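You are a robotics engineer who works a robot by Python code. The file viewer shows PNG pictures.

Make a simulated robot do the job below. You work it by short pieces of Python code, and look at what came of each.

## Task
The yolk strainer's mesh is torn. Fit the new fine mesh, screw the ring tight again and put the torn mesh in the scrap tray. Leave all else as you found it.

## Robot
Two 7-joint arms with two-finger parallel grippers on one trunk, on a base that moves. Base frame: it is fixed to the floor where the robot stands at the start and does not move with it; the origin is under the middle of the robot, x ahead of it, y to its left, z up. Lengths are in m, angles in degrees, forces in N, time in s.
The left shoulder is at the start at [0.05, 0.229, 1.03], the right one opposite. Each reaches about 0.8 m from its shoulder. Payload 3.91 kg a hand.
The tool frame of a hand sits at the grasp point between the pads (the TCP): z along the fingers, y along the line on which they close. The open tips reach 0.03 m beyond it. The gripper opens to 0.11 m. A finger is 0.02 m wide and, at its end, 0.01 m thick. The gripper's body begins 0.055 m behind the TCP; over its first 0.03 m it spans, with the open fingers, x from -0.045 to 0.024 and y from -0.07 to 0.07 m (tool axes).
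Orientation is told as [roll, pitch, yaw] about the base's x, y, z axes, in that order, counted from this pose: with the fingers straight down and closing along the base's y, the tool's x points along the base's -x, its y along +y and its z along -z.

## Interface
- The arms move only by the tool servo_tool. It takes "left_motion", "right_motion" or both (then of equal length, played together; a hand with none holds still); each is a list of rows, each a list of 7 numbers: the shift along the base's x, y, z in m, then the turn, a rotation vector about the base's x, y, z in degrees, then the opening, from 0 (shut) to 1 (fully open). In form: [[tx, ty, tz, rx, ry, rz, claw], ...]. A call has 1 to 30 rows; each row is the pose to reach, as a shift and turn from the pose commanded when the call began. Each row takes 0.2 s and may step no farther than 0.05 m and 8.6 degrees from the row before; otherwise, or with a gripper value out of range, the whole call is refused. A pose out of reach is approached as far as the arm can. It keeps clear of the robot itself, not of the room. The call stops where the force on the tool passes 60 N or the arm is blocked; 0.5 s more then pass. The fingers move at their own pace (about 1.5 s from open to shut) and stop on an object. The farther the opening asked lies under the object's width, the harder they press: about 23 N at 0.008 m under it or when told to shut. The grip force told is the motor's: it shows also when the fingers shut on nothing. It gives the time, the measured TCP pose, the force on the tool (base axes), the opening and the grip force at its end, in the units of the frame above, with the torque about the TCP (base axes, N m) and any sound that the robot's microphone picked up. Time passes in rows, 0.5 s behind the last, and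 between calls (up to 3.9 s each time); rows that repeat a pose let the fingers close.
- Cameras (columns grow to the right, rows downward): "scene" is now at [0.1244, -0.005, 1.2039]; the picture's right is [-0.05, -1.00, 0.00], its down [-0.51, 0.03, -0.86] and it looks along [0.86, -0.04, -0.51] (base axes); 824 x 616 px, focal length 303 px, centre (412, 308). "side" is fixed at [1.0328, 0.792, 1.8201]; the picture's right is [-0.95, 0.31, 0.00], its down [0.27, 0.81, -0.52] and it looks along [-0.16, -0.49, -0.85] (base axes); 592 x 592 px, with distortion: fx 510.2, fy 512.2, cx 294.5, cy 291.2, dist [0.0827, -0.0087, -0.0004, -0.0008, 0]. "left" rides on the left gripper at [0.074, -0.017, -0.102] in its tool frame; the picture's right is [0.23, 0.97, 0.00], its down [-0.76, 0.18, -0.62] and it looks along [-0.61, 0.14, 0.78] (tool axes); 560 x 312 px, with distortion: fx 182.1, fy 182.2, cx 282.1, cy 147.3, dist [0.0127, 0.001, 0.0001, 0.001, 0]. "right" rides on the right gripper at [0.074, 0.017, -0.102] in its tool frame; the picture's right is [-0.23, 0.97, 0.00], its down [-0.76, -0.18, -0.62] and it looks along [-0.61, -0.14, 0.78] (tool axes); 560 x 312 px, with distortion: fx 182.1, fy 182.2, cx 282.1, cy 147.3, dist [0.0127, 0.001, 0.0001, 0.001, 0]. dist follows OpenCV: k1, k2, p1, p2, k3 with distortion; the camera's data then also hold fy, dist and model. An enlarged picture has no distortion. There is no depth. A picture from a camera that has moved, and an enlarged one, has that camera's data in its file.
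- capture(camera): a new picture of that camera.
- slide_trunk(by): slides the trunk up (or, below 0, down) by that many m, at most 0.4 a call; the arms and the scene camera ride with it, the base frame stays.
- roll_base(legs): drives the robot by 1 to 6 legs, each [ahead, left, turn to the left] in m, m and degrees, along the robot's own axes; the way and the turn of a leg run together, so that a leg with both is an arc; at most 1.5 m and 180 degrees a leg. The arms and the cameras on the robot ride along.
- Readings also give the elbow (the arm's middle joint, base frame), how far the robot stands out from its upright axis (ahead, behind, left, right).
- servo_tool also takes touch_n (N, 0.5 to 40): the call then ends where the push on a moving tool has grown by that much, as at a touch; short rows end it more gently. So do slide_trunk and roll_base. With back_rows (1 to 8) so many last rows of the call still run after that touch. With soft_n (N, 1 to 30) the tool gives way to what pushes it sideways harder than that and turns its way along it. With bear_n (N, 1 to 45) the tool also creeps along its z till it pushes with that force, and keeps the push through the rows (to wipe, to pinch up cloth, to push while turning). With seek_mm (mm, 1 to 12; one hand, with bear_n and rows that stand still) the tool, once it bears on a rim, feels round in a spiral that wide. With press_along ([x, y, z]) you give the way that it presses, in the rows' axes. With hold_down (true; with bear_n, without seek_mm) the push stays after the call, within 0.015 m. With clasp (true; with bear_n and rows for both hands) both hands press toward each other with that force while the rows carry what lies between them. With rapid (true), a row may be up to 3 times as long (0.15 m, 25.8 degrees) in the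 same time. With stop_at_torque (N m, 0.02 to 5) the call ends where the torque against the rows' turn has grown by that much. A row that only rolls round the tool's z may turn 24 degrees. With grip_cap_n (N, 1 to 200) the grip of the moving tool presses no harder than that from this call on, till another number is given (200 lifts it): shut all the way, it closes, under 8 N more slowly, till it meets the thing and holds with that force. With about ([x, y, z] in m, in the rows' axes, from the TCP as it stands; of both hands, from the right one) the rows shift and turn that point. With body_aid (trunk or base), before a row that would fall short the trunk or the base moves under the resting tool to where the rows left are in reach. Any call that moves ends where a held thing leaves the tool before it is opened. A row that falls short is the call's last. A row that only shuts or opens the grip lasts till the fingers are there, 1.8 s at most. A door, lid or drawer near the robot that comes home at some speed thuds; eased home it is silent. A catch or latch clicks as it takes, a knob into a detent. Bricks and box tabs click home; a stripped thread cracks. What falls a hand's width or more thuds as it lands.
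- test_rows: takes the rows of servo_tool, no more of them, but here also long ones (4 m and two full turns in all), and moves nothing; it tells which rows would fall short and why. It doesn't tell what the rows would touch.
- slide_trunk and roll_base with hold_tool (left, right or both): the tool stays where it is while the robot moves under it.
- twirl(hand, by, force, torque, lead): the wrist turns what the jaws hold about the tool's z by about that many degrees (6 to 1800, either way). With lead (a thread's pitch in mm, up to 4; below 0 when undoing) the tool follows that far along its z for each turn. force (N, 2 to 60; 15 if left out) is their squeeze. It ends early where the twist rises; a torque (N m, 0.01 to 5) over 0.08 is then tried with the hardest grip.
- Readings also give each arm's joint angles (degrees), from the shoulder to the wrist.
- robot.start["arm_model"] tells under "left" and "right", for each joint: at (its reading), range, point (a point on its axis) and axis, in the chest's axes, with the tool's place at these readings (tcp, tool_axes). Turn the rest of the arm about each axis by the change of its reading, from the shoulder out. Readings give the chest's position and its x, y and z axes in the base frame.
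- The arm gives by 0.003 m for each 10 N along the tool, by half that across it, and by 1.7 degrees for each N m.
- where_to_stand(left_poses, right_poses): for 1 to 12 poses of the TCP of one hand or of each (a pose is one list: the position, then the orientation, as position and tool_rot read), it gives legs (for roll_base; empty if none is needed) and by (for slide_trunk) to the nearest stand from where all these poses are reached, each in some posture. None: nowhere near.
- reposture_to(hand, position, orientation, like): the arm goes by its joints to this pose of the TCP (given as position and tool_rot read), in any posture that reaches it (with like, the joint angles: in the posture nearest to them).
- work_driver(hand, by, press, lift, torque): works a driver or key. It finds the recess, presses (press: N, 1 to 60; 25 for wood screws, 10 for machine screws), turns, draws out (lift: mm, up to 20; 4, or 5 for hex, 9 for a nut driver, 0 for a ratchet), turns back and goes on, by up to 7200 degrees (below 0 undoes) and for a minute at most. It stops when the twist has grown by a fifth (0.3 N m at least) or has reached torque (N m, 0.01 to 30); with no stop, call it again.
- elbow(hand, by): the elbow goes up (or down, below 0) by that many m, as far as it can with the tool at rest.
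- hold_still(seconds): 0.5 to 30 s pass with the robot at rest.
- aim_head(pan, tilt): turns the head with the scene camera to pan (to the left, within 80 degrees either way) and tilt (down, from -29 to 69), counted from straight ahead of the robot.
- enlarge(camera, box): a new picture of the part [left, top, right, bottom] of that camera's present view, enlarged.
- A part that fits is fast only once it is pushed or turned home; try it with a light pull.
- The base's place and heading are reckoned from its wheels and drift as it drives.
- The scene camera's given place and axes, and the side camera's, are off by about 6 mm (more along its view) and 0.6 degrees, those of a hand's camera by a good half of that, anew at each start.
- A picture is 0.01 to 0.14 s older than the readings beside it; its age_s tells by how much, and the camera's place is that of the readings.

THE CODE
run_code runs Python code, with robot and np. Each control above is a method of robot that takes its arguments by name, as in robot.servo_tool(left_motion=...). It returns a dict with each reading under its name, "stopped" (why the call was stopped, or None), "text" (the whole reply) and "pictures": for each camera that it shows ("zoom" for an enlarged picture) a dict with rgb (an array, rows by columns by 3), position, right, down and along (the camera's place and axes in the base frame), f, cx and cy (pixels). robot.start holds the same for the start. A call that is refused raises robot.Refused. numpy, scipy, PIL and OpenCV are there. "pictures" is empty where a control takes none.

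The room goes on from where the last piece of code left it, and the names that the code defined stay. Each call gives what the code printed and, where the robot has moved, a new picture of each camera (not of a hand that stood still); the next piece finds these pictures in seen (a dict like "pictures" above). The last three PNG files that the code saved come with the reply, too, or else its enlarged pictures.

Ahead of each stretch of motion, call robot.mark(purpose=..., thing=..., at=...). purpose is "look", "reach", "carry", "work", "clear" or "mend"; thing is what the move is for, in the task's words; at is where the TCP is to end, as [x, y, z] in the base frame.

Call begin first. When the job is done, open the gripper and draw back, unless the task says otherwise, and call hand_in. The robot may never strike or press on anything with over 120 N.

Request:
begin()

```text
The code runs in /workdir/runs/start0.
time: 0.0
left_position: [0.5002, 0.2209, 1.04]
left_tool_rot: [0.1, 0.0, 0.1]
left_wrist_force: [0.9, 0.4, 0.0]
left_ft_torque: [-0.02, 0.02, 0.01]
left_finger_gap: 0.1099
left_gripper_force: 0.0
left_joint angles: [104.8, 37.2, -75.2, 79.9, 98.3, -115.2, 46.1]
left_elbow: [0.3004, 0.3993, 1.1015]
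right_position: [0.3739, -0.1818, 1.0347]
right_tool_rot: [-0.1, 0.0, 0.0]
right_wrist_force: [-0.1, -0.6, 0.4]
right_ft_torque: [0.0, 0.0, -0.02]
right_finger_gap: 0.1098
right_gripper_force: 0.0
right_joint angles: [103.2, 44.4, -67.9, 110.3, -68.5, 115.2, -107.4]
right_elbow: [0.2761, -0.4323, 1.0898]
trunk travel left (down, up): [-0.25, 0.253]
robot x, y, heading: [-0.0026, 0.0026, -0.1]
stands out: [0.549, 0.295, 0.47, 0.501]
chest position: [-0.0, -0.0006, 1.0292]
chest axes: [[1.0, 0.0, 0.0], [0.0, 1.0, 0.0], [0.0, 0.0, 1.0]]
head pan, tilt: [-3.0, 30.6]
at 0 s; pictures: scene, right, left, side
```

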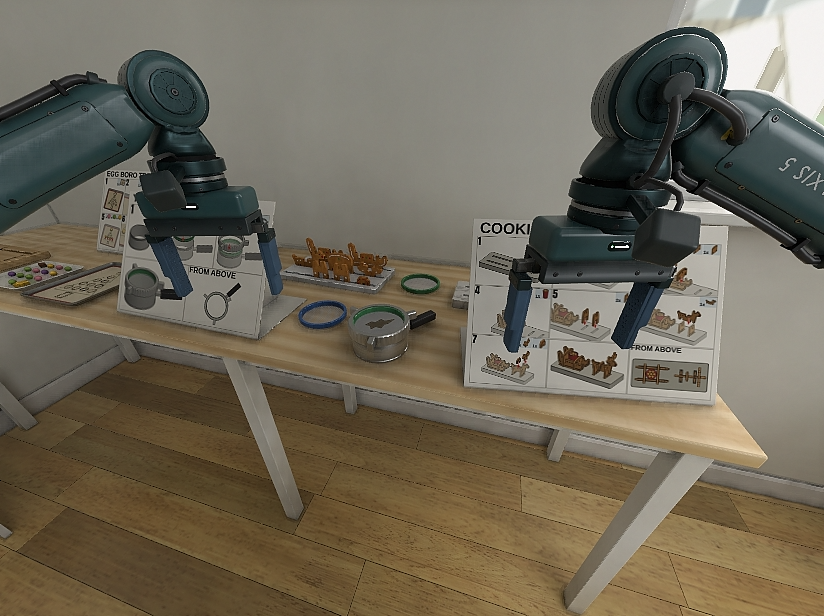

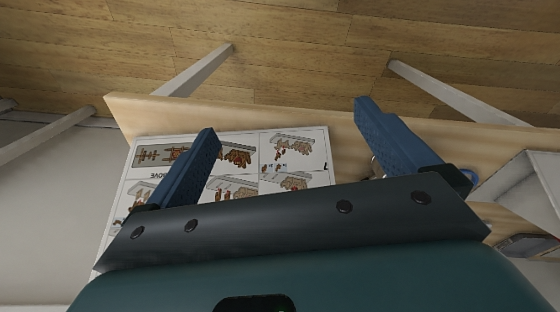

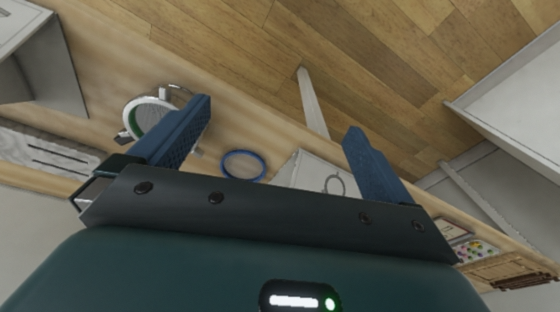

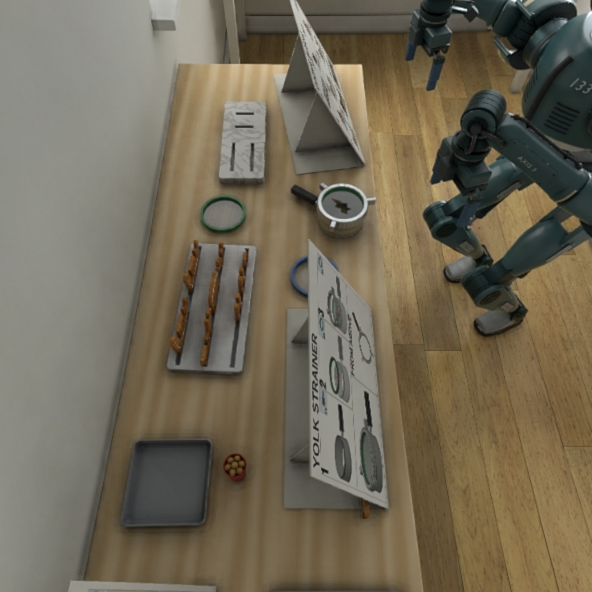

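```python
from PIL import Image
import cv2
def save(p,name):
    Image.fromarray(p['rgb'] if isinstance(p,dict) else p).save(name)
def zoom(cam,box,name):
    r=robot.enlarge(camera=cam,box=box)
    p=r['pictures']['zoom']; save(p,name); return p
z1=zoom('scene',[290,260,450,380],'z1.png')
z2=zoom('side',[270,160,400,290],'z2.png')
z3=zoom('side',[280,230,420,520],'z3.png')
print({k:v for k,v in z1.items() if k!='rgb'}, z1['rgb'].shape)
print(robot.start.keys())
print(robot.start['arm_model'])
```

```text
{'position': array([ 0.1244, -0.005 ,  1.2039]), 'right': array([-0.052 , -0.9986,  0.    ]), 'down': array([-0.5091,  0.0265, -0.8603]), 'along': array([ 0.8592, -0.0447, -0.5097]), 'f': 1555.0, 'cx': 627.6, 'cy': 246.4, 'age_s': 0.04} (616, 824, 3)
dict_keys(['stopped', 'text', 'time', 'left_position', 'left_tool_rot', 'left_wrist_force', 'left_ft_torque', 'left_finger_gap', 'left_gripper_force', 'left_joint angles', 'left_elbow', 'right_position', 'right_tool_rot', 'right_wrist_force', 'right_ft_torque', 'right_finger_gap', 'right_gripper_force', 'right_joint angles', 'right_elbow', 'trunk travel left (down, up)', 'robot x, y, heading', 'stands out', 'chest position', 'chest axes', 'head pan, tilt', 'pictures', 'arm_model'])
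{'left': {'at': [104.8, 37.18, -75.24, 79.87, 98.32, -115.17, 46.14], 'range': [[-66.0, 170.0], [-23.0, 147.0], [-147.0, 147.0], [2.0, 144.0], [-164.0, 164.0], [-115.0, 115.0], [-172.0, 172.0]], 'point': [[0.05, 0.1646, 0.0], [0.05, 0.229, 0.0], [0.1216, 0.2852, 0.0189], [0.2988, 0.4009, 0.071], [0.3725, 0.3529, 0.1144], [0.5005, 0.2199, 0.2012], [0.5005, 0.2199, 0.1462]], 'axis': [[0.0, -1.0, 0.0], [-0.2554, 0.0, 0.9668], [-0.7703, -0.6043, -0.2035], [0.3959, -0.203, -0.8956], [-0.6276, 0.6522, -0.4252], [-0.7206, -0.6933, 0.0002], [0.0002, 0.0001, 1.0]], 'slides': [False, False, False, False, False, False, False], 'tcp': [0.5005, 0.2199, 0.0112], 'tool_axes': [[-1.0, -0.0006, 0.0002], [-0.0006, 1.0, -0.0001], [-0.0002, -0.0001, -1.0]]}, 'right': {'at': [103.18, 44.41, -67.94, 110.32, -68.55, 115.16, -107.38], 'range': [[-66.0, 170.0], [-23.0, 147.0], [-147.0, 147.0], [2.0, 144.0], [-164.0, 164.0], [-115.0, 115.0], [-172.0, 172.0]], 'point': [[0.05, -0.1646, 0.0], [0.05, -0.229, 0.0], [0.1147, -0.2941, 0.0151], [0.2765, -0.4327, 0.0608], [0.3193, -0.3583, 0.1082], [0.3745, -0.1821, 0.1949], [0.3745, -0.1821, 0.1399]], 'axis': [[0.0, -1.0, 0.0], [0.228, 0.0, -0.9737], [0.6955, -0.6998, 0.1628], [-0.4672, -0.2683, 0.8424], [0.2704, 0.8638, 0.4251], [-0.9543, 0.2987, 0.0], [-0.0001, -0.0001, -1.0]], 'slides': [False, False, False, False, False, False, False], 'tcp': [0.3745, -0.1821, 0.0049], 'tool_axes': [[-1.0, 0.0, 0.0001], [0.0, 1.0, -0.0001], [-0.0001, -0.0001, -1.0]]}}
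at 0 s; pictures: z1.png, z2.png, z3.png
```

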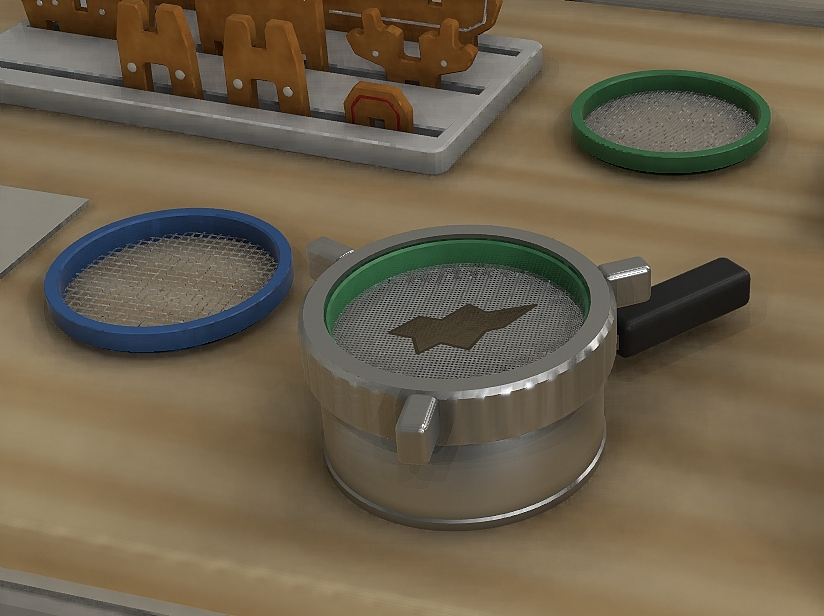

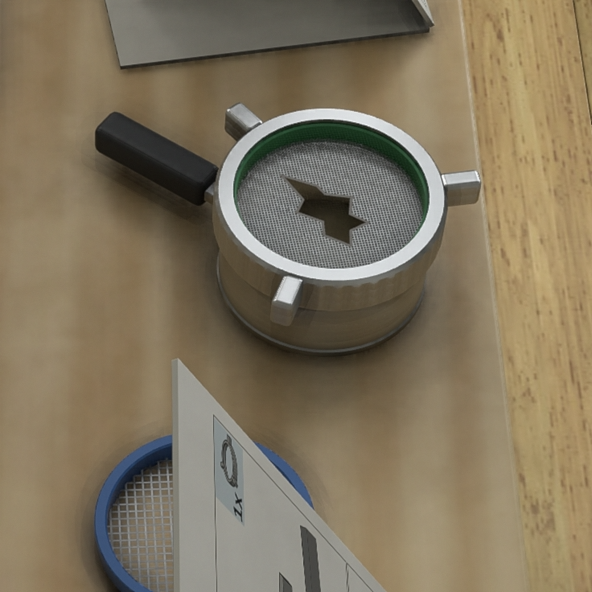

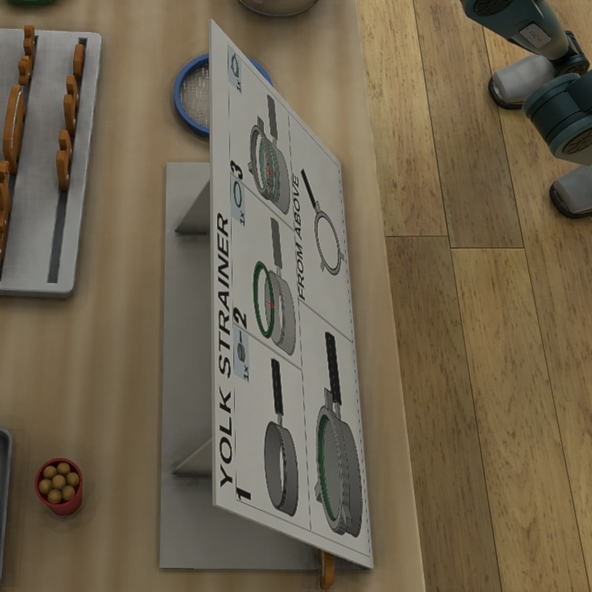

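```python
z4=zoom('scene',[105,190,305,345],'z4.png')
z5=zoom('side',[175,165,275,265],'z5.png')
z6=zoom('side',[100,400,280,580],'z6.png')
```

```text
at 0 s; pictures: z4.png, z5.png, z6.png
```

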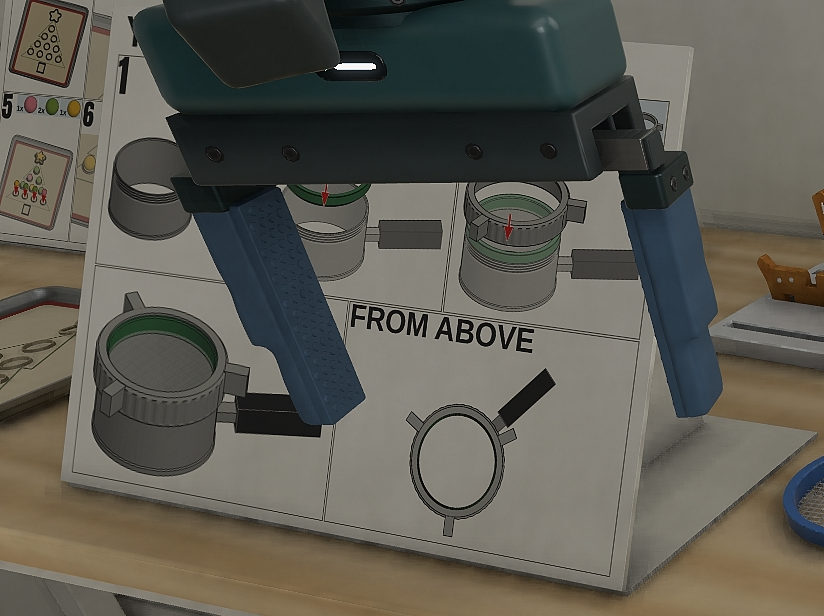

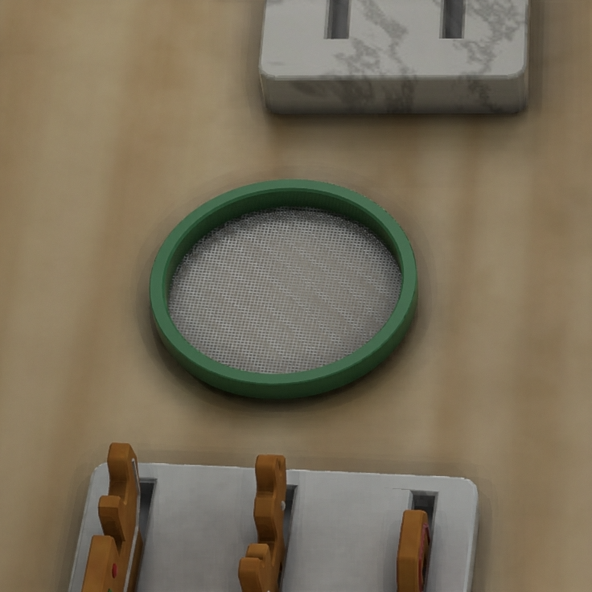

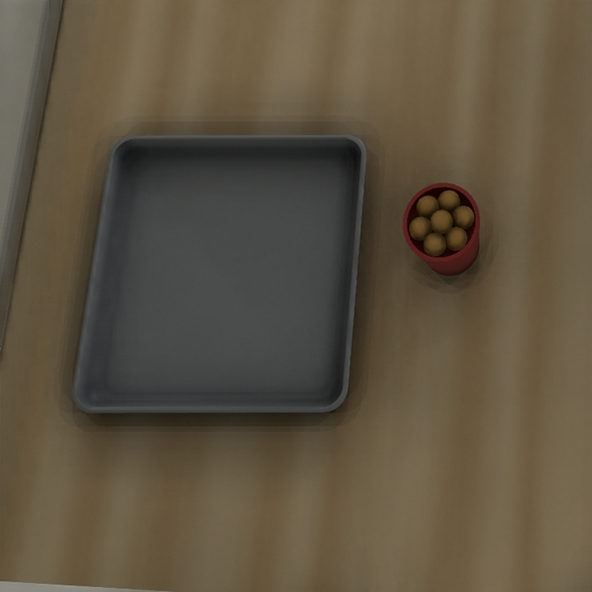

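```python
def ray(p,u,v):
    x=(u-p['cx'])/p['f']; y=(v-p['cy'])/p.get('fy',p['f'])
    if p.get('dist') is not None:
        K=np.array([[p['f'],0,p['cx']],[0,p.get('fy',p['f']),p['cy']],[0,0,1.]])
        x,y=cv2.undistortPoints(np.array([[[u,v]]],float),K,np.array(p['dist'],float))[0,0]
    d=np.array(p['along'])+x*np.array(p['right'])+y*np.array(p['down'])
    return np.array(p['position'],float),d/np.linalg.norm(d)
def onz(p,u,v,z):
    o,d=ray(p,u,v); return o+d*(z-o[2])/d[2]
def proj(p,P):
    P=np.atleast_2d(np.array(P,float))-np.array(p['position'])
    X=P@np.array(p['right']);Y=P@np.array(p['down']);Z=P@np.array(p['along'])
    x=X/Z;y=Y/Z
    if p.get('dist') is not None:
        k1,k2,p1,p2,k3=p['dist']; r2=x*x+y*y; s=1+k1*r2+k2*r2**2+k3*r2**3
        x,y=x*s+2*p1*x*y+p2*(r2+2*x*x), y*s+p1*(r2+2*y*y)+2*p2*x*y
    return np.stack([p['cx']+p['f']*x,p['cy']+p.get('fy',p['f'])*y],1)
def tri(*obs):
    A=np.zeros((3,3));b=np.zeros(3);R=[]
    for p,u,v in obs:
        o,d=ray(p,u,v);M=np.eye(3)-np.outer(d,d);A+=M;b+=M@o;R.append((o,M))
    P=np.linalg.solve(A,b)
    return P,[float(np.linalg.norm(M@(P-o))) for o,M in R]
np.set_printoptions(precision=4,suppress=True,linewidth=150)
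print({k:v for k,v in z2.items() if k!='rgb'})
print('lug near',tri((z1,413,428),(z2,479,180)))
print('lug left',tri((z1,316,241),(z2,282,304)))
print('lug right',tri((z1,645,261),(z2,233,107)))
print('handle end',tri((z1,736,265),(z2,106,120)))
print('ring',tri((z1,458,305),(z2,331,194)))
print('green',tri((z1,671,110),(z5,284,282)))
z7=zoom('scene',[0,160,160,330],'z7.png')
z8=zoom('side',[0,450,592,592],'z8.png')
z9=zoom('scene',[420,200,780,480],'z9.png')
```

```text
{'position': array([1.0328, 0.792 , 1.8201]), 'right': array([-0.9504,  0.3111,  0.    ]), 'down': array([ 0.266 ,  0.8125, -0.5188]), 'along': array([-0.1614, -0.493 , -0.8549]), 'f': 2328.9, 'cx': 111.7, 'cy': 595.2, 'age_s': 0.072}
lug near (array([0.5806, 0.0495, 0.8589]), [0.00013624137969586606, 0.00013624137969592363])
lug left (array([0.7124, 0.0993, 0.8623]), [0.0005344594623953818, 0.0005344594623954587])
lug right (array([ 0.6899, -0.0413,  0.8604]), [0.0007572680669746329, 0.0007572680669746476])
handle end (array([ 0.7484, -0.0882,  0.8214]), [0.0006835166993756105, 0.0006835166993756334])
ring (array([0.6607, 0.0359, 0.8605]), [0.0005493454527367804, 0.0005493454527368355])
green (array([ 0.9425, -0.0714,  0.8087]), [0.002032598233787737, 0.002032598233787717])
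at 0 s; pictures: z7.png, z8.png, z9.png
```

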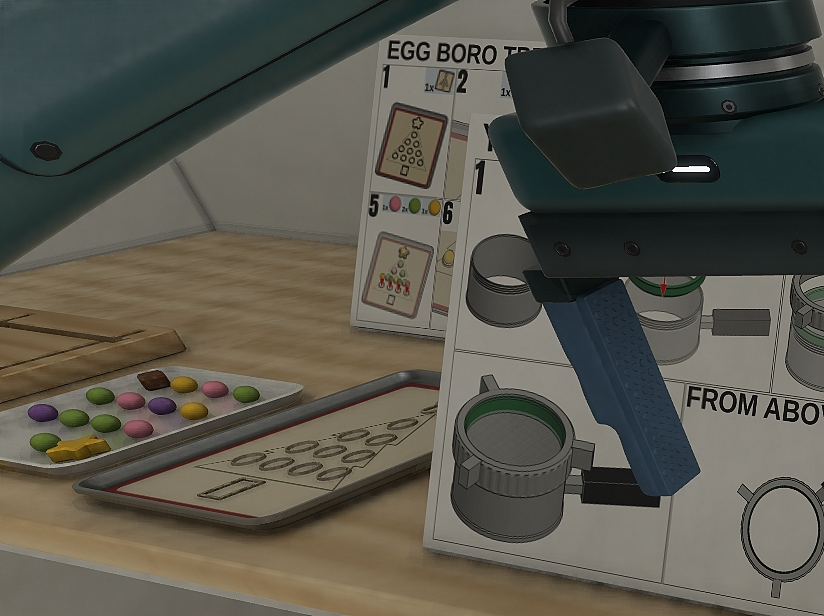

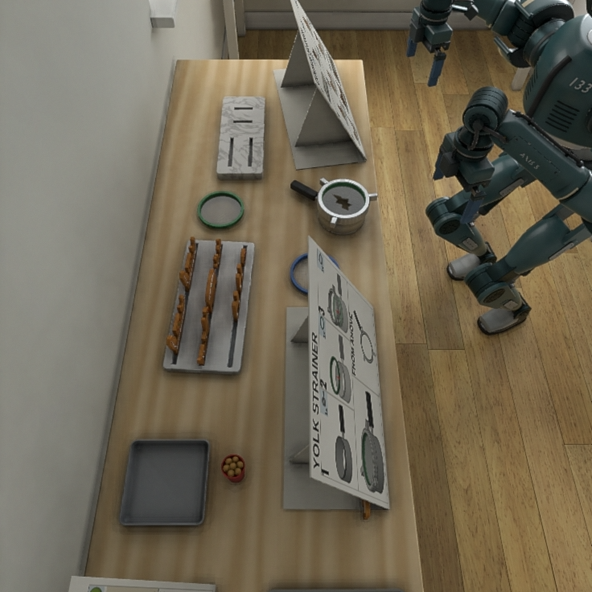

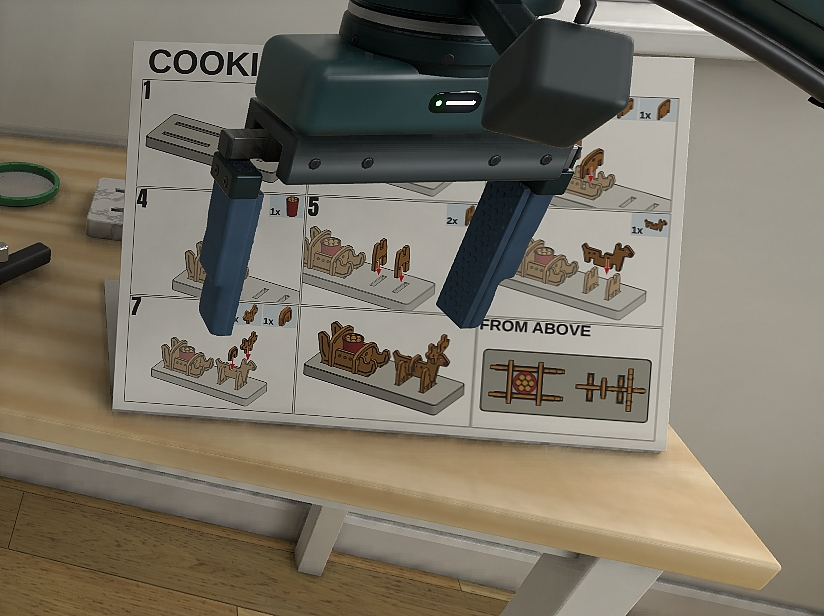

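```python
za=zoom('scene',[335,285,445,370],'za.png')
zb=zoom('side',[283,160,383,260],'zb.png')
zc=zoom('scene',[385,255,485,330],'zc.png')
```

```text
at 0 s; pictures: za.png, zb.png, zc.png
```

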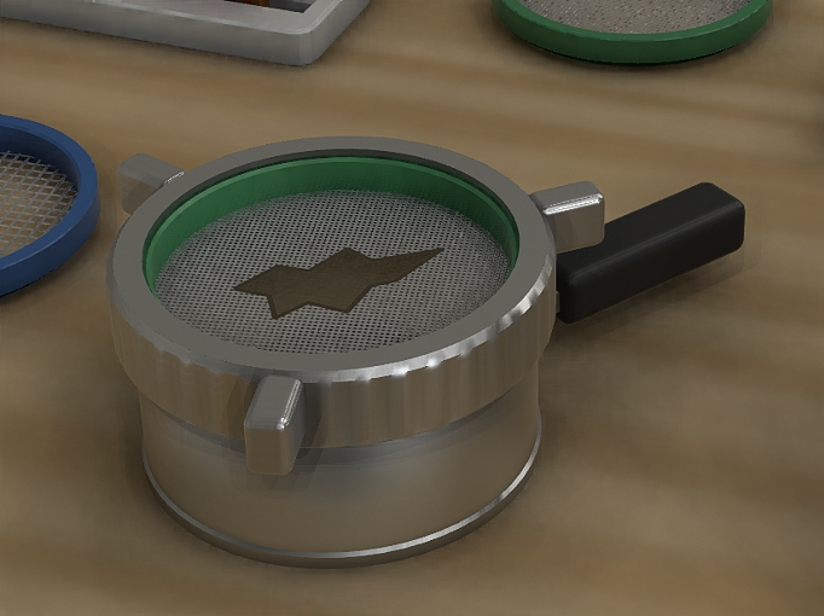

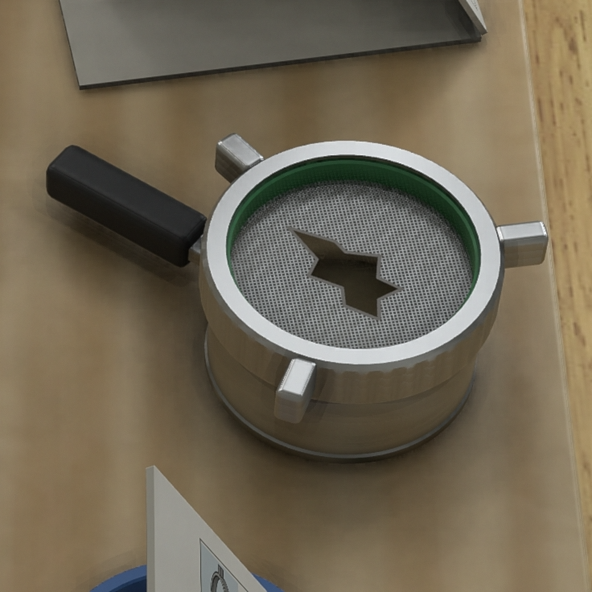

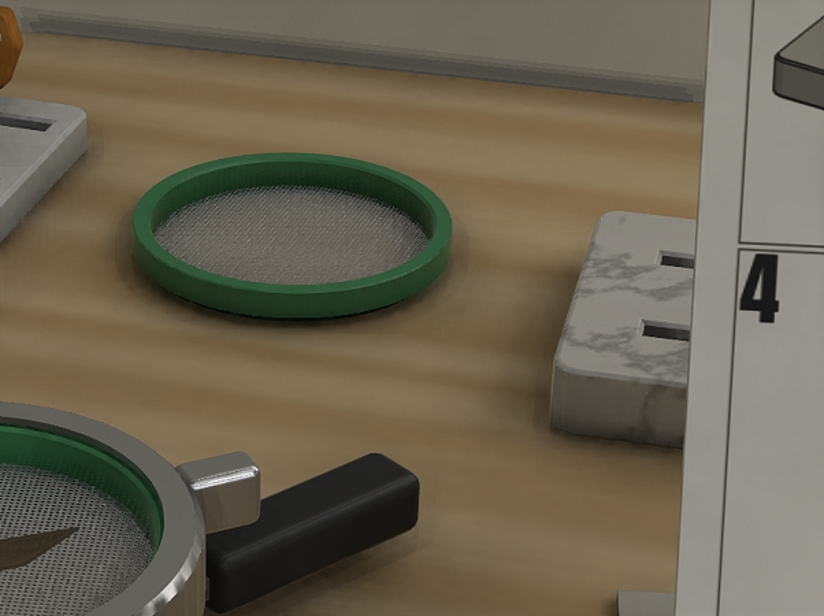

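```python
from scipy.optimize import least_squares
def fitc(obs,x0,fixz=None):
    def res(x):
        z=x[3] if fixz is None else fixz
        out=[]
        for p,pts in obs:
            for u,v in pts:
                P=onz(p,u,v,z); out.append(np.hypot(P[0]-x[0],P[1]-x[1])-x[2])
        return out
    s=least_squares(res,x0); return s.x,np.std(s.fun)
def circ(c,r,z,n=120):
    a=np.linspace(0,2*np.pi,n); return np.stack([c[0]+r*np.cos(a),c[1]+r*np.sin(a),np.full(n,z)],1)
def overlay(p,curves,name,s=1.5):
    im=cv2.resize(p['rgb'],None,fx=s,fy=s,interpolation=cv2.INTER_CUBIC)
    cols=[(255,0,0),(0,255,255),(255,255,0),(255,0,255),(0,255,0),(255,128,0),(255,255,255)]
    for i,c in enumerate(curves):
        for u,v in proj(p,c):
            if abs(u)<5000 and abs(v)<5000: cv2.circle(im,(int(round((u+.5)*s-.5)),int(round((v+.5)*s-.5))),1,cols[i%7],-1)
    save(im,name)
inner=[(za,[(142,262),(335,151),(521,243),(330,353),(200,185),(460,178),(200,328),(460,321)]),(zb,[(226,250),(350,155),(481,255),(352,350),(265,182),(443,185),(265,321),(443,322)])]
print(fitc(inner,[.66,.036,.05,.86]))
g=[(zc,[(133,224),(290,153),(452,228),(295,294)]),(z5,[(150,285),(288,179),(418,275),(280,382),(190,213),(380,208),(190,356),(380,349)])]
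print(fitc(g,[.94,-.07,.05,.81]))
c=[0.6607,0.0359]
overlay(za,[circ(c,.05,.8615),circ(c,.058,.8615),circ(c,.06,.84),circ(c,.055,.797)],'o1.png')
overlay(zb,[circ(c,.05,.8615),circ(c,.058,.8615),circ(c,.06,.84),circ(c,.055,.797)],'o2.png')
```

```text
(array([0.6606, 0.0359, 0.0531, 0.8617]), np.float64(0.0010574850922557694))
(array([ 0.9419, -0.071 ,  0.0573,  0.8093]), np.float64(0.001415423323196842))
at 0 s; pictures: o1.png, o2.png
```

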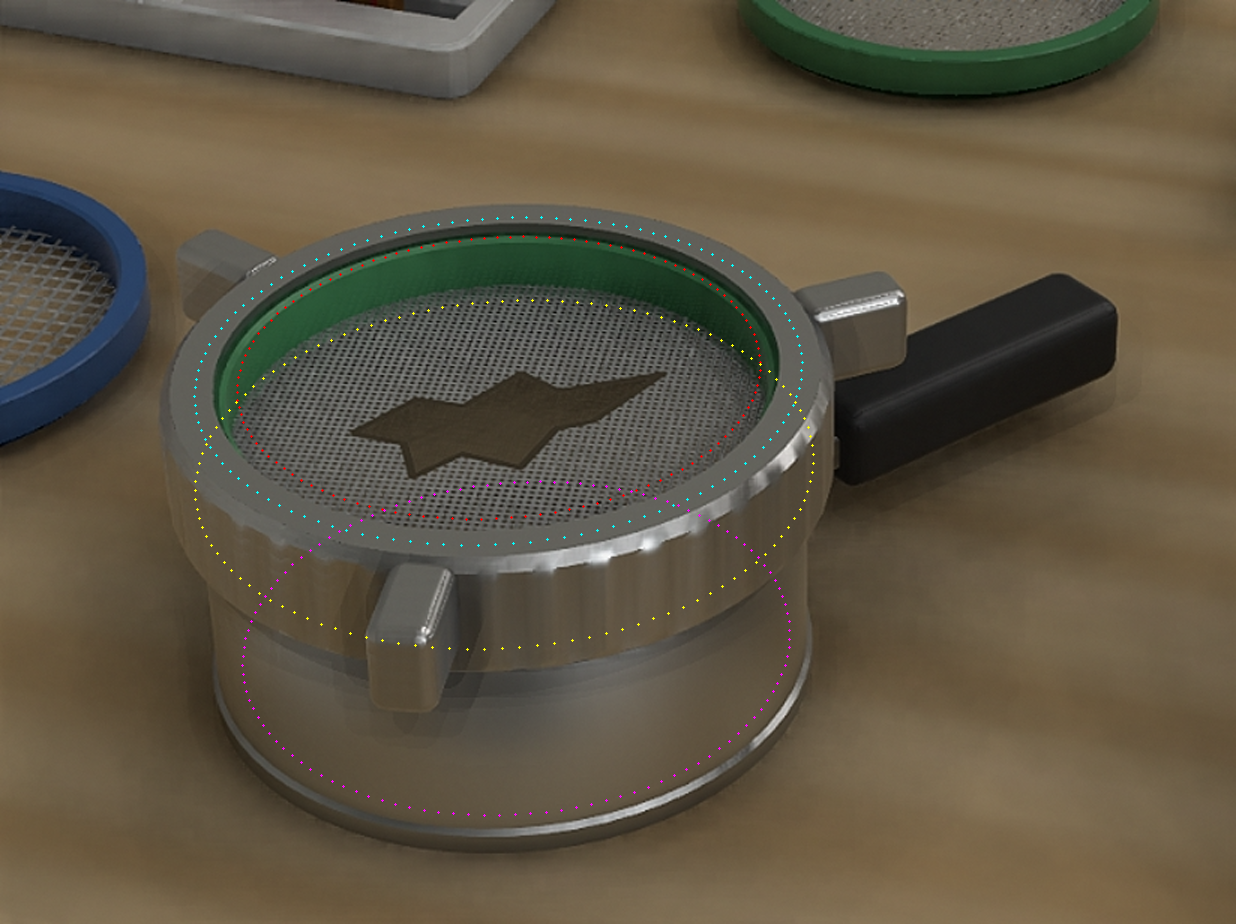

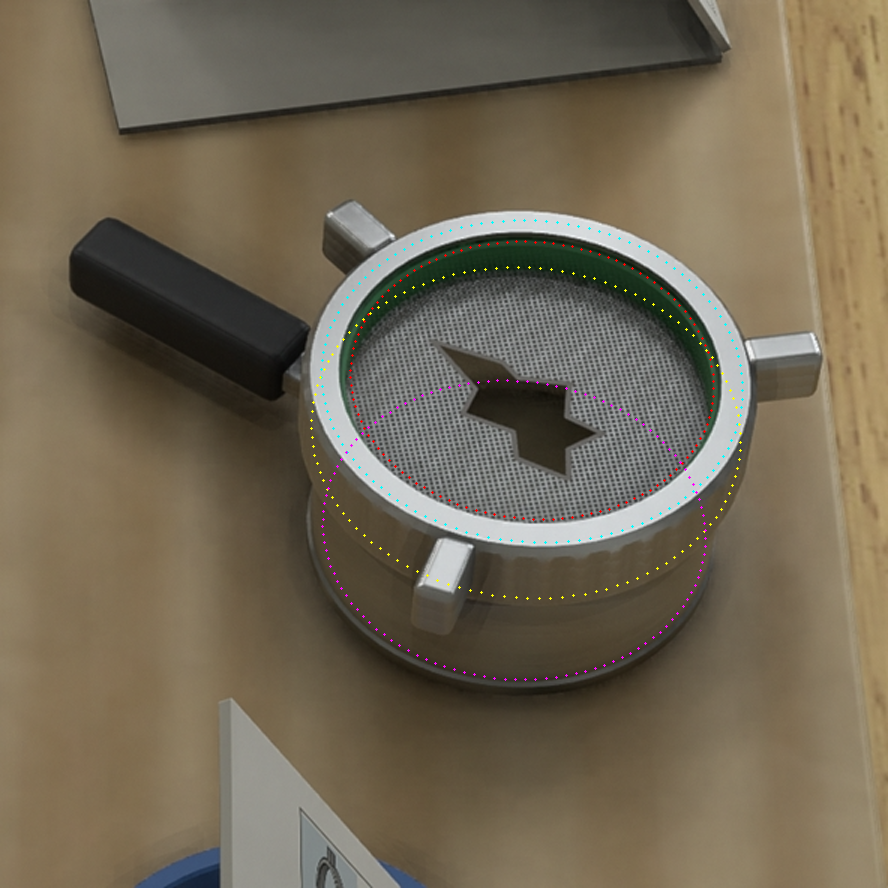

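```python
S=robot.capture(camera='scene')['pictures']['scene']; D=robot.capture(camera='side')['pictures']['side']
print({k:v for k,v in D.items() if k!='rgb'})
print('card base corner',tri((z1,89,198),(D,287,309)))
print('yolk card top right',tri((z4,692,46),(z2,178,359)))
print('yolk card bottom right',tri((z4,626,592),(z3,343,163)))
print('yolk card bottom left',tri((z4,63,482),(z3,372,567)))
print('cookie card bl',tri((z9,112,409),(zb,484,32)))
print('cookie base corner',tri((zc,617,593),(zb,79,86)))
print('table corner',tri((z9,780,566),(D,362,65)))
print('tear tip',tri((za,444,249),(zb,291,229)))
print('tear pts',tri((za,276,319),(zb,397,288)),tri((za,234,290),(zb,377,317)))
print('handle end corners',tri((za,708,183),(zb,47,166)),tri((za,743,205),(zb,74,146)))
zt=0.797
for n,(u,v) in dict(t1=(112,137),t2=(367,137),t3=(347,411),t4=(74,412),cup=(442,222)).items(): print(n,onz(z6,u,v,zt+.02))
for n,(u,v) in dict(tfr=(362,65),tbr=(178,65),tfl=(423,590),tbl=(87,580),ck1=(194,244),ck2=(256,246),ck3=(243,374),ck4=(168,369),m1=(225,102),m2=(267,102),m3=(264,180),m4=(219,180),cb1=(287,309),cb2=(284,507),c2=(275,75),c3=(296,171)).items(): print(n,onz(D,u,v,zt))
print('blue',fitc([(z1,[(44,283),(180,208),(293,255),(150,337),(90,228),(260,222)])],[.7,.17,.05,.81],fixz=.809))
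```

```text
{'position': array([1.0328, 0.792 , 1.8201]), 'right': array([-0.9504,  0.3111,  0.    ]), 'down': array([ 0.266 ,  0.8125, -0.5188]), 'along': array([-0.1614, -0.493 , -0.8549]), 'f': 510.2, 'cx': 294.5, 'cy': 291.2, 'fy': 512.2, 'dist': array([ 0.0827, -0.0087, -0.0004, -0.0008,  0.    ]), 'model': 'radial', 'age_s': 0.072}
card base corner (array([0.871 , 0.2451, 0.8008]), [0.0010786904036207657, 0.001078690403620665])
yolk card top right (array([0.8303, 0.2588, 1.0657]), [0.00040817588872604625, 0.00040817588872623945])
yolk card bottom right (array([0.6857, 0.3059, 0.8019]), [0.0007157084021205685, 0.0007157084021205415])
yolk card bottom left (array([0.8197, 0.7018, 0.8063]), [0.004428219050821771, 0.0044282190508216435])
cookie card bl (array([ 0.529 , -0.1226,  0.7935]), [0.0008637842002627456, 0.0008637842002629965])
cookie base corner (array([ 0.7191, -0.1507,  0.7936]), [0.0005636693276791211, 0.0005636693276789627])
table corner (array([ 0.37  , -0.5423,  0.7819]), [0.003920772638420584, 0.003920772638420459])
tear tip (array([0.6766, 0.0049, 0.8484]), [0.0007358317486671376, 0.0007358317486671907])
tear pts (array([0.6453, 0.0511, 0.848 ]), [0.0014725862169743017, 0.0014725862169742466]) (array([0.6592, 0.064 , 0.8491]), [0.001562609815288191, 0.001562609815288111])
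handle end corners (array([ 0.7559, -0.0839,  0.8213]), [0.00021151868595119678, 0.0002115186859511066]) (array([ 0.7408, -0.0932,  0.8207]), [0.0012431895056114345, 0.0012431895056114633])
t1 [1.2417 0.4358 0.817 ]
t2 [1.0993 0.4824 0.817 ]
t3 [1.1441 0.6235 0.817 ]
t4 [1.2848 0.578  0.817 ]
cup [1.0698 0.5431 0.817 ]
tfr [ 0.3816 -0.5166  0.797 ]
tbr [ 0.929  -0.6922  0.797 ]
tfl [0.816 0.831 0.797]
tbl [1.3533 0.6368 0.797 ]
ck1 [ 1.0335 -0.0046  0.797 ]
ck2 [0.8896 0.0485 0.797 ]
ck3 [1.0078 0.3632 0.797 ]
ck4 [1.1563 0.3019 0.797 ]
m1 [ 0.832  -0.4853  0.797 ]
m2 [ 0.713  -0.4475  0.797 ]
m3 [ 0.8092 -0.1544  0.797 ]
m4 [ 0.9239 -0.1913  0.797 ]
cb1 [0.8708 0.2419 0.797 ]
cb2 [1.0025 0.6376 0.797 ]
c2 [ 0.6544 -0.557   0.797 ]
c3 [ 0.7172 -0.1588  0.797 ]
blue (array([0.7815, 0.1855, 0.0597, 0.81  ]), np.float64(0.0018380386728182037))
at 0 s; pictures: none, as the robot has not moved
```

```python
zd=zoom('side',[370,0,592,360],'zd.png')
ze=zoom('side',[250,0,420,190],'ze.png')
print('leg mid foot',onz(S,293,518,0),'right foot',onz(S,577,612,0),'back legs',onz(S,351,413,0),onz(S,554,460,0),'left',onz(S,30,428,0),onz(S,5,537,0))
print('cookie top left',tri((z9,135,41),(D,313,92)))
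print('feet',onz(D,478,325,0.02),onz(D,447,275,0.02),onz(D,522,312,0.02))
L0=robot.capture(camera='left')['pictures']['left']; R0=robot.capture(camera='right')['pictures']['right']
print({k:v for k,v in L0.items() if k!='rgb'})
save(cv2.resize(L0['rgb'],None,fx=2,fy=2,interpolation=cv2.INTER_CUBIC),'l0.png')
```

```text
leg mid foot [0.6976 0.3933 0.    ] right foot [ 0.4049 -0.4978  0.    ] back legs [1.1573 0.2418 0.    ] [ 0.8653 -0.6438  0.    ] left [1.1479 1.7292 0.    ] [0.6891 1.3619 0.    ]
cookie top left (array([ 0.6834, -0.1446,  1.0554]), [0.006803894210242415, 0.006803894210242359])
feet [0.0556 0.1255 0.02  ] [ 0.0627 -0.1227  0.02  ] [-0.1356  0.1266  0.02  ]
{'position': array([0.4266, 0.2019, 1.1421]), 'right': array([-0.2284,  0.9736,  0.001 ]), 'down': array([0.7614, 0.1779, 0.6234]), 'along': array([ 0.6067,  0.1431, -0.782 ]), 'f': 182.1, 'cx': 282.1, 'cy': 147.3, 'fy': 182.2, 'dist': array([0.0127, 0.001 , 0.0001, 0.001 , 0.    ]), 'model': 'radial', 'age_s': 0.052}
at 0 s; pictures: zd.png, ze.png, l0.png
```

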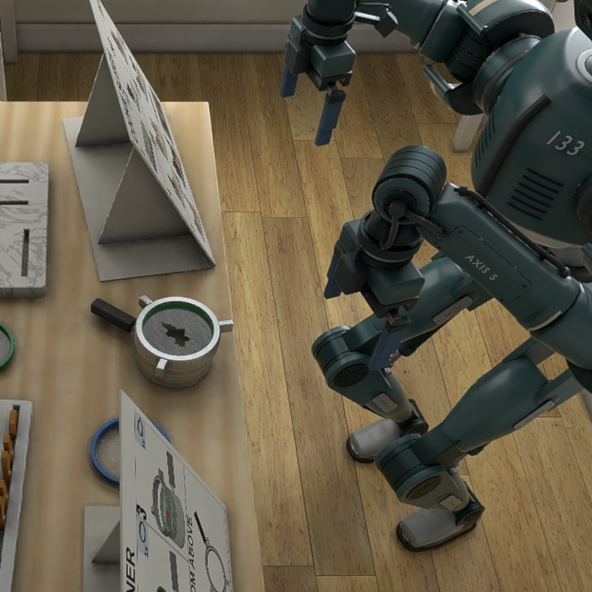

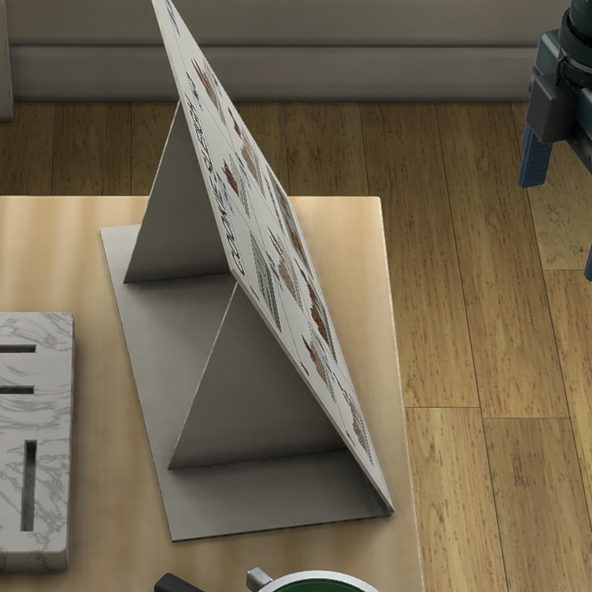

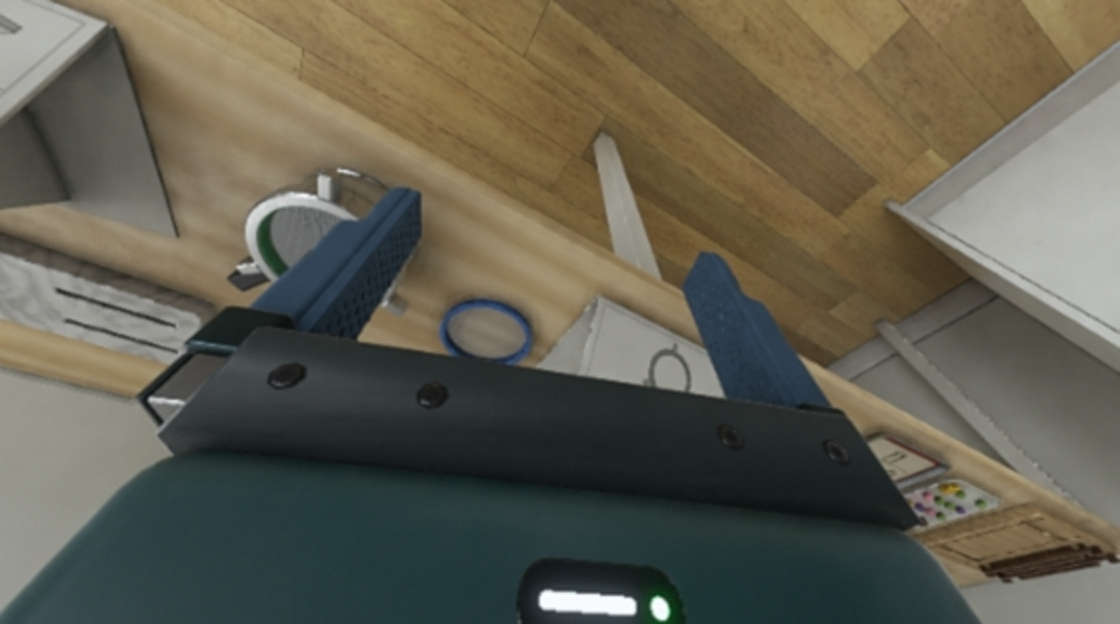

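```python
from scipy.spatial.transform import Rotation as Rot
AM=robot.start['arm_model']
R0m=np.diag([-1.,1,-1])
def rpy2R(r): return Rot.from_euler('xyz',r,degrees=True).as_matrix()@R0m
def R2rpy(R): return Rot.from_matrix(R@R0m.T).as_euler('xyz',degrees=True)
def rodr(a,t):
    K=np.array([[0,-a[2],a[1]],[a[2],0,-a[0]],[-a[1],a[0],0]]); return np.eye(3)+np.sin(t)*K+(1-np.cos(t))*K@K
AMn={h:dict(at=np.array(m['at']),pt=np.array(m['point']),ax=np.array(m['axis'])/np.linalg.norm(m['axis'],axis=1)[:,None],tcp=np.array(m['tcp']),R=np.array(m['tool_axes']).T,rng=np.array(m['range'])) for h,m in AM.items()}
def fk(h,q):
    m=AMn[h];R=np.eye(3);t=np.zeros(3);pts=[];axs=[]
    for i in range(7):
        pts.append(R@m['pt'][i]+t);axs.append(R@m['ax'][i])
        Ri=rodr(m['ax'][i],np.radians(q[i]-m['at'][i]));ti=m['pt'][i]-Ri@m['pt'][i]
        t=R@ti+t;R=R@Ri
    return R@m['tcp']+t,R@m['R'],np.array(pts),np.array(axs)
def ik(h,p,Rt,q0,it=60):
    q=np.array(q0,float);rng=AMn[h]['rng']
    for k in range(it):
        P,R,pts,axs=fk(h,q)
        e=np.r_[p-P,0.3*Rot.from_matrix(Rt@R.T).as_rotvec()]
        if np.linalg.norm(e)<2e-4: break
        J=np.vstack([np.cross(axs,P-pts).T,0.3*axs.T])
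        for rep in range(3):
            dq=J.T@np.linalg.solve(J@J.T+1e-4*np.eye(6),e)
            dq=np.degrees(dq); dq*=min(1,20/np.abs(dq).max())
            bad=((q+dq<rng[:,0])&(q<=rng[:,0]+1e-6))|((q+dq>rng[:,1])&(q>=rng[:,1]-1e-6))
            if not bad.any(): break
            J[:,bad]=0
        q=np.clip(q+dq,rng[:,0],rng[:,1])
    return q,np.linalg.norm(e)
for h in AMn:
    P,R,pts,axs=fk(h,AMn[h]['at']); print(h,np.linalg.norm(pts[3]-pts[1]),np.linalg.norm(pts[5]-pts[3]))
print('left partition foot',onz(L0,445,103,0),onz(L0,559,18,0),onz(L0,441,163,0),onz(L0,300,68,0))
def ony(p,u,v,y):
    o,d=ray(p,u,v); return o+d*(y-o[1])/d[1]
print('knees',ony(zd,330,345,-.125),ony(zd,400,460,.125),'chest front',ony(zd,473,170,0))
print('mid leg top',onz(S,236,365,.74),onz(S,685,455,.76))
print('cookie top', tri((z9,135,41),(ze,233,272)))
print('cookie top right',onz(z9,693,58,1.055), 'br',onz(z9,666,450,.79))
```

```text
left 0.3106316950988743 0.3006591591819547
right 0.3106325481980277 0.3006445908377531
left partition foot [0.6995 1.379  0.    ] [0.1948 1.5665 0.    ] [1.1712 1.766  0.    ] [0.702  0.3767 0.    ]
knees [ 0.2418 -0.125   0.4855] [0.1946 0.125  0.4079] chest front [0.2099 0.     0.9991]
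mid leg top [0.6726 0.3684 0.74  ] [ 0.395  -0.4511  0.76  ]
cookie top (array([ 0.6771, -0.1445,  1.0588]), [0.004458324230368742, 0.004458324230368616])
cookie top right [ 0.6293 -0.5906  1.055 ] br [ 0.4649 -0.5524  0.79  ]
at 0 s; pictures: none, as the robot has not moved
```

```python
C=np.array([0.6606,0.0359]); HA=-54.8
def u2(a): return np.array([np.cos(np.radians(a)),np.sin(np.radians(a))])
def quad(a,b,c,d,n=22,m=15):
    a,b,c,d=map(np.array,(a,b,c,d));s,t=np.meshgrid(np.linspace(0,1,n),np.linspace(0,1,m));s=s.reshape(-1,1);t=t.reshape(-1,1)
    return (a*(1-s)+b*s)*(1-t)+(d*(1-s)+c*s)*t
cookie=quad([.529,-.1226,.795],[.468,-.54,.795],[.62,-.563,1.06],[.68,-.1445,1.06])
cookie=np.vstack([cookie,quad([.52,-.2,.795],[.71,-.23,.795],[.66,-.22,1.02],[.66,-.22,1.02],8,8)])
yolk=quad([.6857,.3059,.80],[.8197,.7018,.805],[.963,.655,1.068],[.8303,.2588,1.066])
yolk=np.vstack([yolk,quad([.71,.385,.8],[.895,.32,.8],[.84,.34,1.03],[.84,.34,1.03],8,8),quad([.79,.62,.8],[.975,.56,.8],[.92,.58,1.03],[.92,.58,1.03],8,8)])
OBS=np.vstack([cookie,yolk])
def segd(P,a,b):
    ab=b-a;t=np.clip((P-a)@ab/(ab@ab),0,1);return np.linalg.norm(P-a-t[:,None]*ab,axis=1)
def boxd(P,lo,hi): return np.linalg.norm(np.maximum(np.maximum(np.array(lo)-P,P-np.array(hi)),0),axis=1)
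def chestT(b): # b = x,y,heading,chest z
    return np.array([b[0],b[1],b[3]]),Rot.from_euler('z',b[2],degrees=True).as_matrix()
def armgeo(h,q,b):
    t,Rb=chestT(b);P,R,pts,_=fk(h,q);return Rb@P+t,Rb@R,pts@Rb.T+t
def armd(h,q,b,O):
    P,R,pts=armgeo(h,q,b);L=(O-P)@R;sy=-.017 if h=='left' else .017
    return dict(upper=segd(O,pts[1],pts[3]).min()-.065,fore=segd(O,pts[3],pts[5]).min()-.055,wrist=segd(O,pts[5],P-R[:,2]*.1).min()-.05,
      body=boxd(L,[-.045,-.075,-.12],[.03,.075,-.055]).min(),cam=np.linalg.norm(L-[.08,sy,-.108],axis=1).min()-.035)
def armpts(h,q,b):
    P,R,pts=armgeo(h,q,b);sy=-.017 if h=='left' else .017
    out=[];rad=[]
    for a,c,r in((pts[1],pts[3],.065),(pts[3],pts[5],.055),(pts[5],P-R[:,2]*.1,.05)):
        for s in np.linspace(0,1,10): out.append(a+(c-a)*s);rad.append(r)
    for x in np.linspace(-.045,.03,4):
        for y in np.linspace(-.075,.075,7):
            for z in(-.12,-.09,-.055): out.append(P+R@[x,y,z]);rad.append(0)
    out.append(P+R@[.08,sy,-.108]);rad.append(.035)
    return np.array(out),np.array(rad)
def armarm(ql,qr,b):
    A,ra=armpts('left',ql,b);B,rb=armpts('right',qr,b)
    return (np.linalg.norm(A[:,None]-B[None],axis=2)-ra[:,None]-rb[None]).min()
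def ikw(h,p,rpy,b,q0):
    t,Rb=chestT(b);R=rpy2R(rpy) if np.ndim(rpy)==1 else rpy
    return ik(h,Rb.T@(np.array(p)-t),Rb.T@R,q0)
rs=np.random.RandomState(0)
def sols(h,p,rpy,b,n=14):
    out=[]
    for i in range(n):
        rg=AMn[h]['rng'];q0=np.array([rs.uniform(10,130),rs.uniform(0,70),rs.uniform(-90,0),rs.uniform(30,110),rs.uniform(-120,120),rs.choice([-70,70]),rs.uniform(-120,120)])
        q,e=ikw(h,p,rpy,b,q0)
        if e<1e-3: out.append(q)
    return out
def edge_dist(x,y): return -((x-.3816)*.952-(y+.5166)*.306)
ph=np.r_[C+.125*u2(HA),.835]
for b in [(.33,.13,-18,1.28),(.33,.13,-18,1.2),(.35,.2,-18,1.25),(.31,.08,-10,1.25),(.36,.2,-30,1.25),(.33,.13,-18,1.1)]:
    print(b,'edge',round(edge_dist(*b[:2]),3))
    for nm,h,p,r in [('handle','right',ph,[0,0,HA+180]),('green','right',[.89,-.06,.83],[0,0,-100]),('lug50','left',np.r_[C+.075*u2(50),.875],[0,0,-130]),('lug170','left',np.r_[C+.075*u2(170),.875],[0,0,-10])]:
        ss=sols(h,p,r,b)
        ss=sorted(ss,key=lambda q:-min(armd(h,q,b,OBS).values()))
        if ss: print('  ',nm,len(ss),np.round(ss[0]),{k:round(v,3) for k,v in armd(h,ss[0],b,OBS).items()},armgeo(h,ss[0],b)[2][3].round(2), 'worst',round(min(armd(h,ss[-1],b,OBS).values()),3))
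        else: print('  ',nm,'none')
```

```text
(0.33, 0.13, -18, 1.28) edge 0.247
   handle 13 [ 16. -22.  -5.  78. 160.  97.  45.] {'upper': np.float64(0.152), 'fore': np.float64(0.03), 'wrist': np.float64(0.051), 'body': np.float64(0.053), 'cam': np.float64(0.084)} [ 0.44 -0.02  1.01] worst -0.036
   green none
   lug50 12 [  23.   17.  -48.  102.   30. -104.  -60.] {'upper': np.float64(0.129), 'fore': np.float64(0.094), 'wrist': np.float64(0.145), 'body': np.float64(0.144), 'cam': np.float64(0.08)} [0.6  0.37 1.01] worst 0.066
   lug170 13 [  -8.  -11.  -37.  110.  -14. -110.   39.] {'upper': np.float64(0.27), 'fore': np.float64(0.153), 'wrist': np.float64(0.138), 'body': np.float64(0.102), 'cam': np.float64(0.177)} [0.4  0.27 0.98] worst 0.075
(0.33, 0.13, -18, 1.2) edge 0.247
   handle 8 [ 19. -23.  -7.  89. 160. 111.  44.] {'upper': np.float64(0.112), 'fore': np.float64(0.031), 'wrist': np.float64(0.051), 'body': np.float64(0.054), 'cam': np.float64(0.084)} [ 0.45 -0.02  0.94] worst -0.045
   green 12 [  73.  -18. -110.    8.  -77.   72.  -72.] {'upper': np.float64(0.046), 'fore': np.float64(0.018), 'wrist': np.float64(0.179), 'body': np.float64(0.173), 'cam': np.float64(0.252)} [ 0.6  -0.08  1.11] worst 0.018
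   lug50 9 [ 110.   12. -141.  111.  -84.   41.  155.] {'upper': np.float64(0.179), 'fore': np.float64(0.11), 'wrist': np.float64(0.145), 'body': np.float64(0.144), 'cam': np.float64(0.08)} [0.74 0.29 1.29] worst 0.045
   lug170 10 [  96.    6. -123.  119.   79.  -59.  123.] {'upper': np.float64(0.112), 'fore': np.float64(0.119), 'wrist': np.float64(0.138), 'body': np.float64(0.102), 'cam': np.float64(0.177)} [0.75 0.25 1.22] worst 0.035
(0.35, 0.2, -18, 1.25) edge 0.249
   handle 11 [ 16. -22.   6.  88. 156. 102.  31.] {'upper': np.float64(0.169), 'fore': np.float64(0.042), 'wrist': np.float64(0.05), 'body': np.float64(0.053), 'cam': np.float64(0.084)} [0.46 0.04 0.98] worst -0.03
   green 12 [ 64. -22.  68.  18. -71. -70.  88.] {'upper': np.float64(0.092), 'fore': np.float64(0.063), 'wrist': np.float64(0.18), 'body': np.float64(0.174), 'cam': np.float64(0.252)} [ 0.61 -0.02  1.13] worst 0.029
   lug50 13 [  7. -23. -21.  97. 160. 112.  86.] {'upper': np.float64(0.199), 'fore': np.float64(0.144), 'wrist': np.float64(0.145), 'body': np.float64(0.144), 'cam': np.float64(0.08)} [0.48 0.27 0.97] worst 0.045
   lug170 13 [  -1.  -19.  -45.  102.  164.  114. -133.] {'upper': np.float64(0.229), 'fore': np.float64(0.153), 'wrist': np.float64(0.139), 'body': np.float64(0.102), 'cam': np.float64(0.178)} [0.44 0.29 0.96] worst 0.053
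(0.31, 0.08, -10, 1.25) edge 0.251
   handle 12 [ 16. -22.  -5.  84. 160. 102.  51.] {'upper': np.float64(0.123), 'fore': np.float64(0.022), 'wrist': np.float64(0.051), 'body': np.float64(0.054), 'cam': np.float64(0.084)} [ 0.44 -0.05  0.98] worst -0.052
   green none
   lug50 12 [  7. -23.  -9. 102. 157. 112.  63.] {'upper': np.float64(0.266), 'fore': np.float64(0.148), 'wrist': np.float64(0.145), 'body': np.float64(0.144), 'cam': np.float64(0.08)} [0.43 0.17 0.97] worst 0.08
   lug170 11 [ -13.  -23.  -29.  115.  -28. -112.   15.] {'upper': np.float64(0.334), 'fore': np.float64(0.153), 'wrist': np.float64(0.138), 'body': np.float64(0.102), 'cam': np.float64(0.177)} [0.33 0.18 0.97] worst 0.102
(0.36, 0.2, -30, 1.25) edge 0.24
   handle 14 [ 20. -23.  -7.  78. 161. 101.  36.] {'upper': np.float64(0.163), 'fore': np.float64(0.039), 'wrist': np.float64(0.051), 'body': np.float64(0.053), 'cam': np.float64(0.084)} [0.45 0.03 0.99] worst -0.021
   green none
   lug50 11 [ 106.    5. -147.  109.   89.  -33.   -4.] {'upper': np.float64(0.188), 'fore': np.float64(0.117), 'wrist': np.float64(0.145), 'body': np.float64(0.144), 'cam': np.float64(0.08)} [0.79 0.24 1.32] worst 0.018
   lug170 10 [ -11.  -23.  -34.  111.  -27. -112.   42.] {'upper': np.float64(0.253), 'fore': np.float64(0.153), 'wrist': np.float64(0.138), 'body': np.float64(0.102), 'cam': np.float64(0.177)} [0.42 0.28 0.97] worst 0.005
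(0.33, 0.13, -18, 1.1) edge 0.247
   handle 11 [ 116.    8. -139.   97.  119.  -47.  -78.] {'upper': np.float64(0.126), 'fore': np.float64(-0.015), 'wrist': np.float64(0.051), 'body': np.float64(0.053), 'cam': np.float64(0.084)} [ 0.57 -0.22  1.22] worst -0.052
   green 12 [  62.  -23.   -1.   38.  -10. -101.  101.] {'upper': np.float64(0.013), 'fore': np.float64(0.016), 'wrist': np.float64(0.18), 'body': np.float64(0.174), 'cam': np.float64(0.253)} [ 0.59 -0.07  0.98] worst -0.049
   lug50 9 [ 134.    5. -147.  117.  130.  -35.  -46.] {'upper': np.float64(0.216), 'fore': np.float64(0.131), 'wrist': np.float64(0.145), 'body': np.float64(0.144), 'cam': np.float64(0.08)} [0.68 0.27 1.3 ] worst 0.001
   lug170 10 [ 84.  15. -93. 125. -97.  90. -62.] {'upper': np.float64(0.009), 'fore': np.float64(0.019), 'wrist': np.float64(0.138), 'body': np.float64(0.102), 'cam': np.float64(0.177)} [0.76 0.3  1.07] worst -0.02
at 0 s; pictures: none, as the robot has not moved
```

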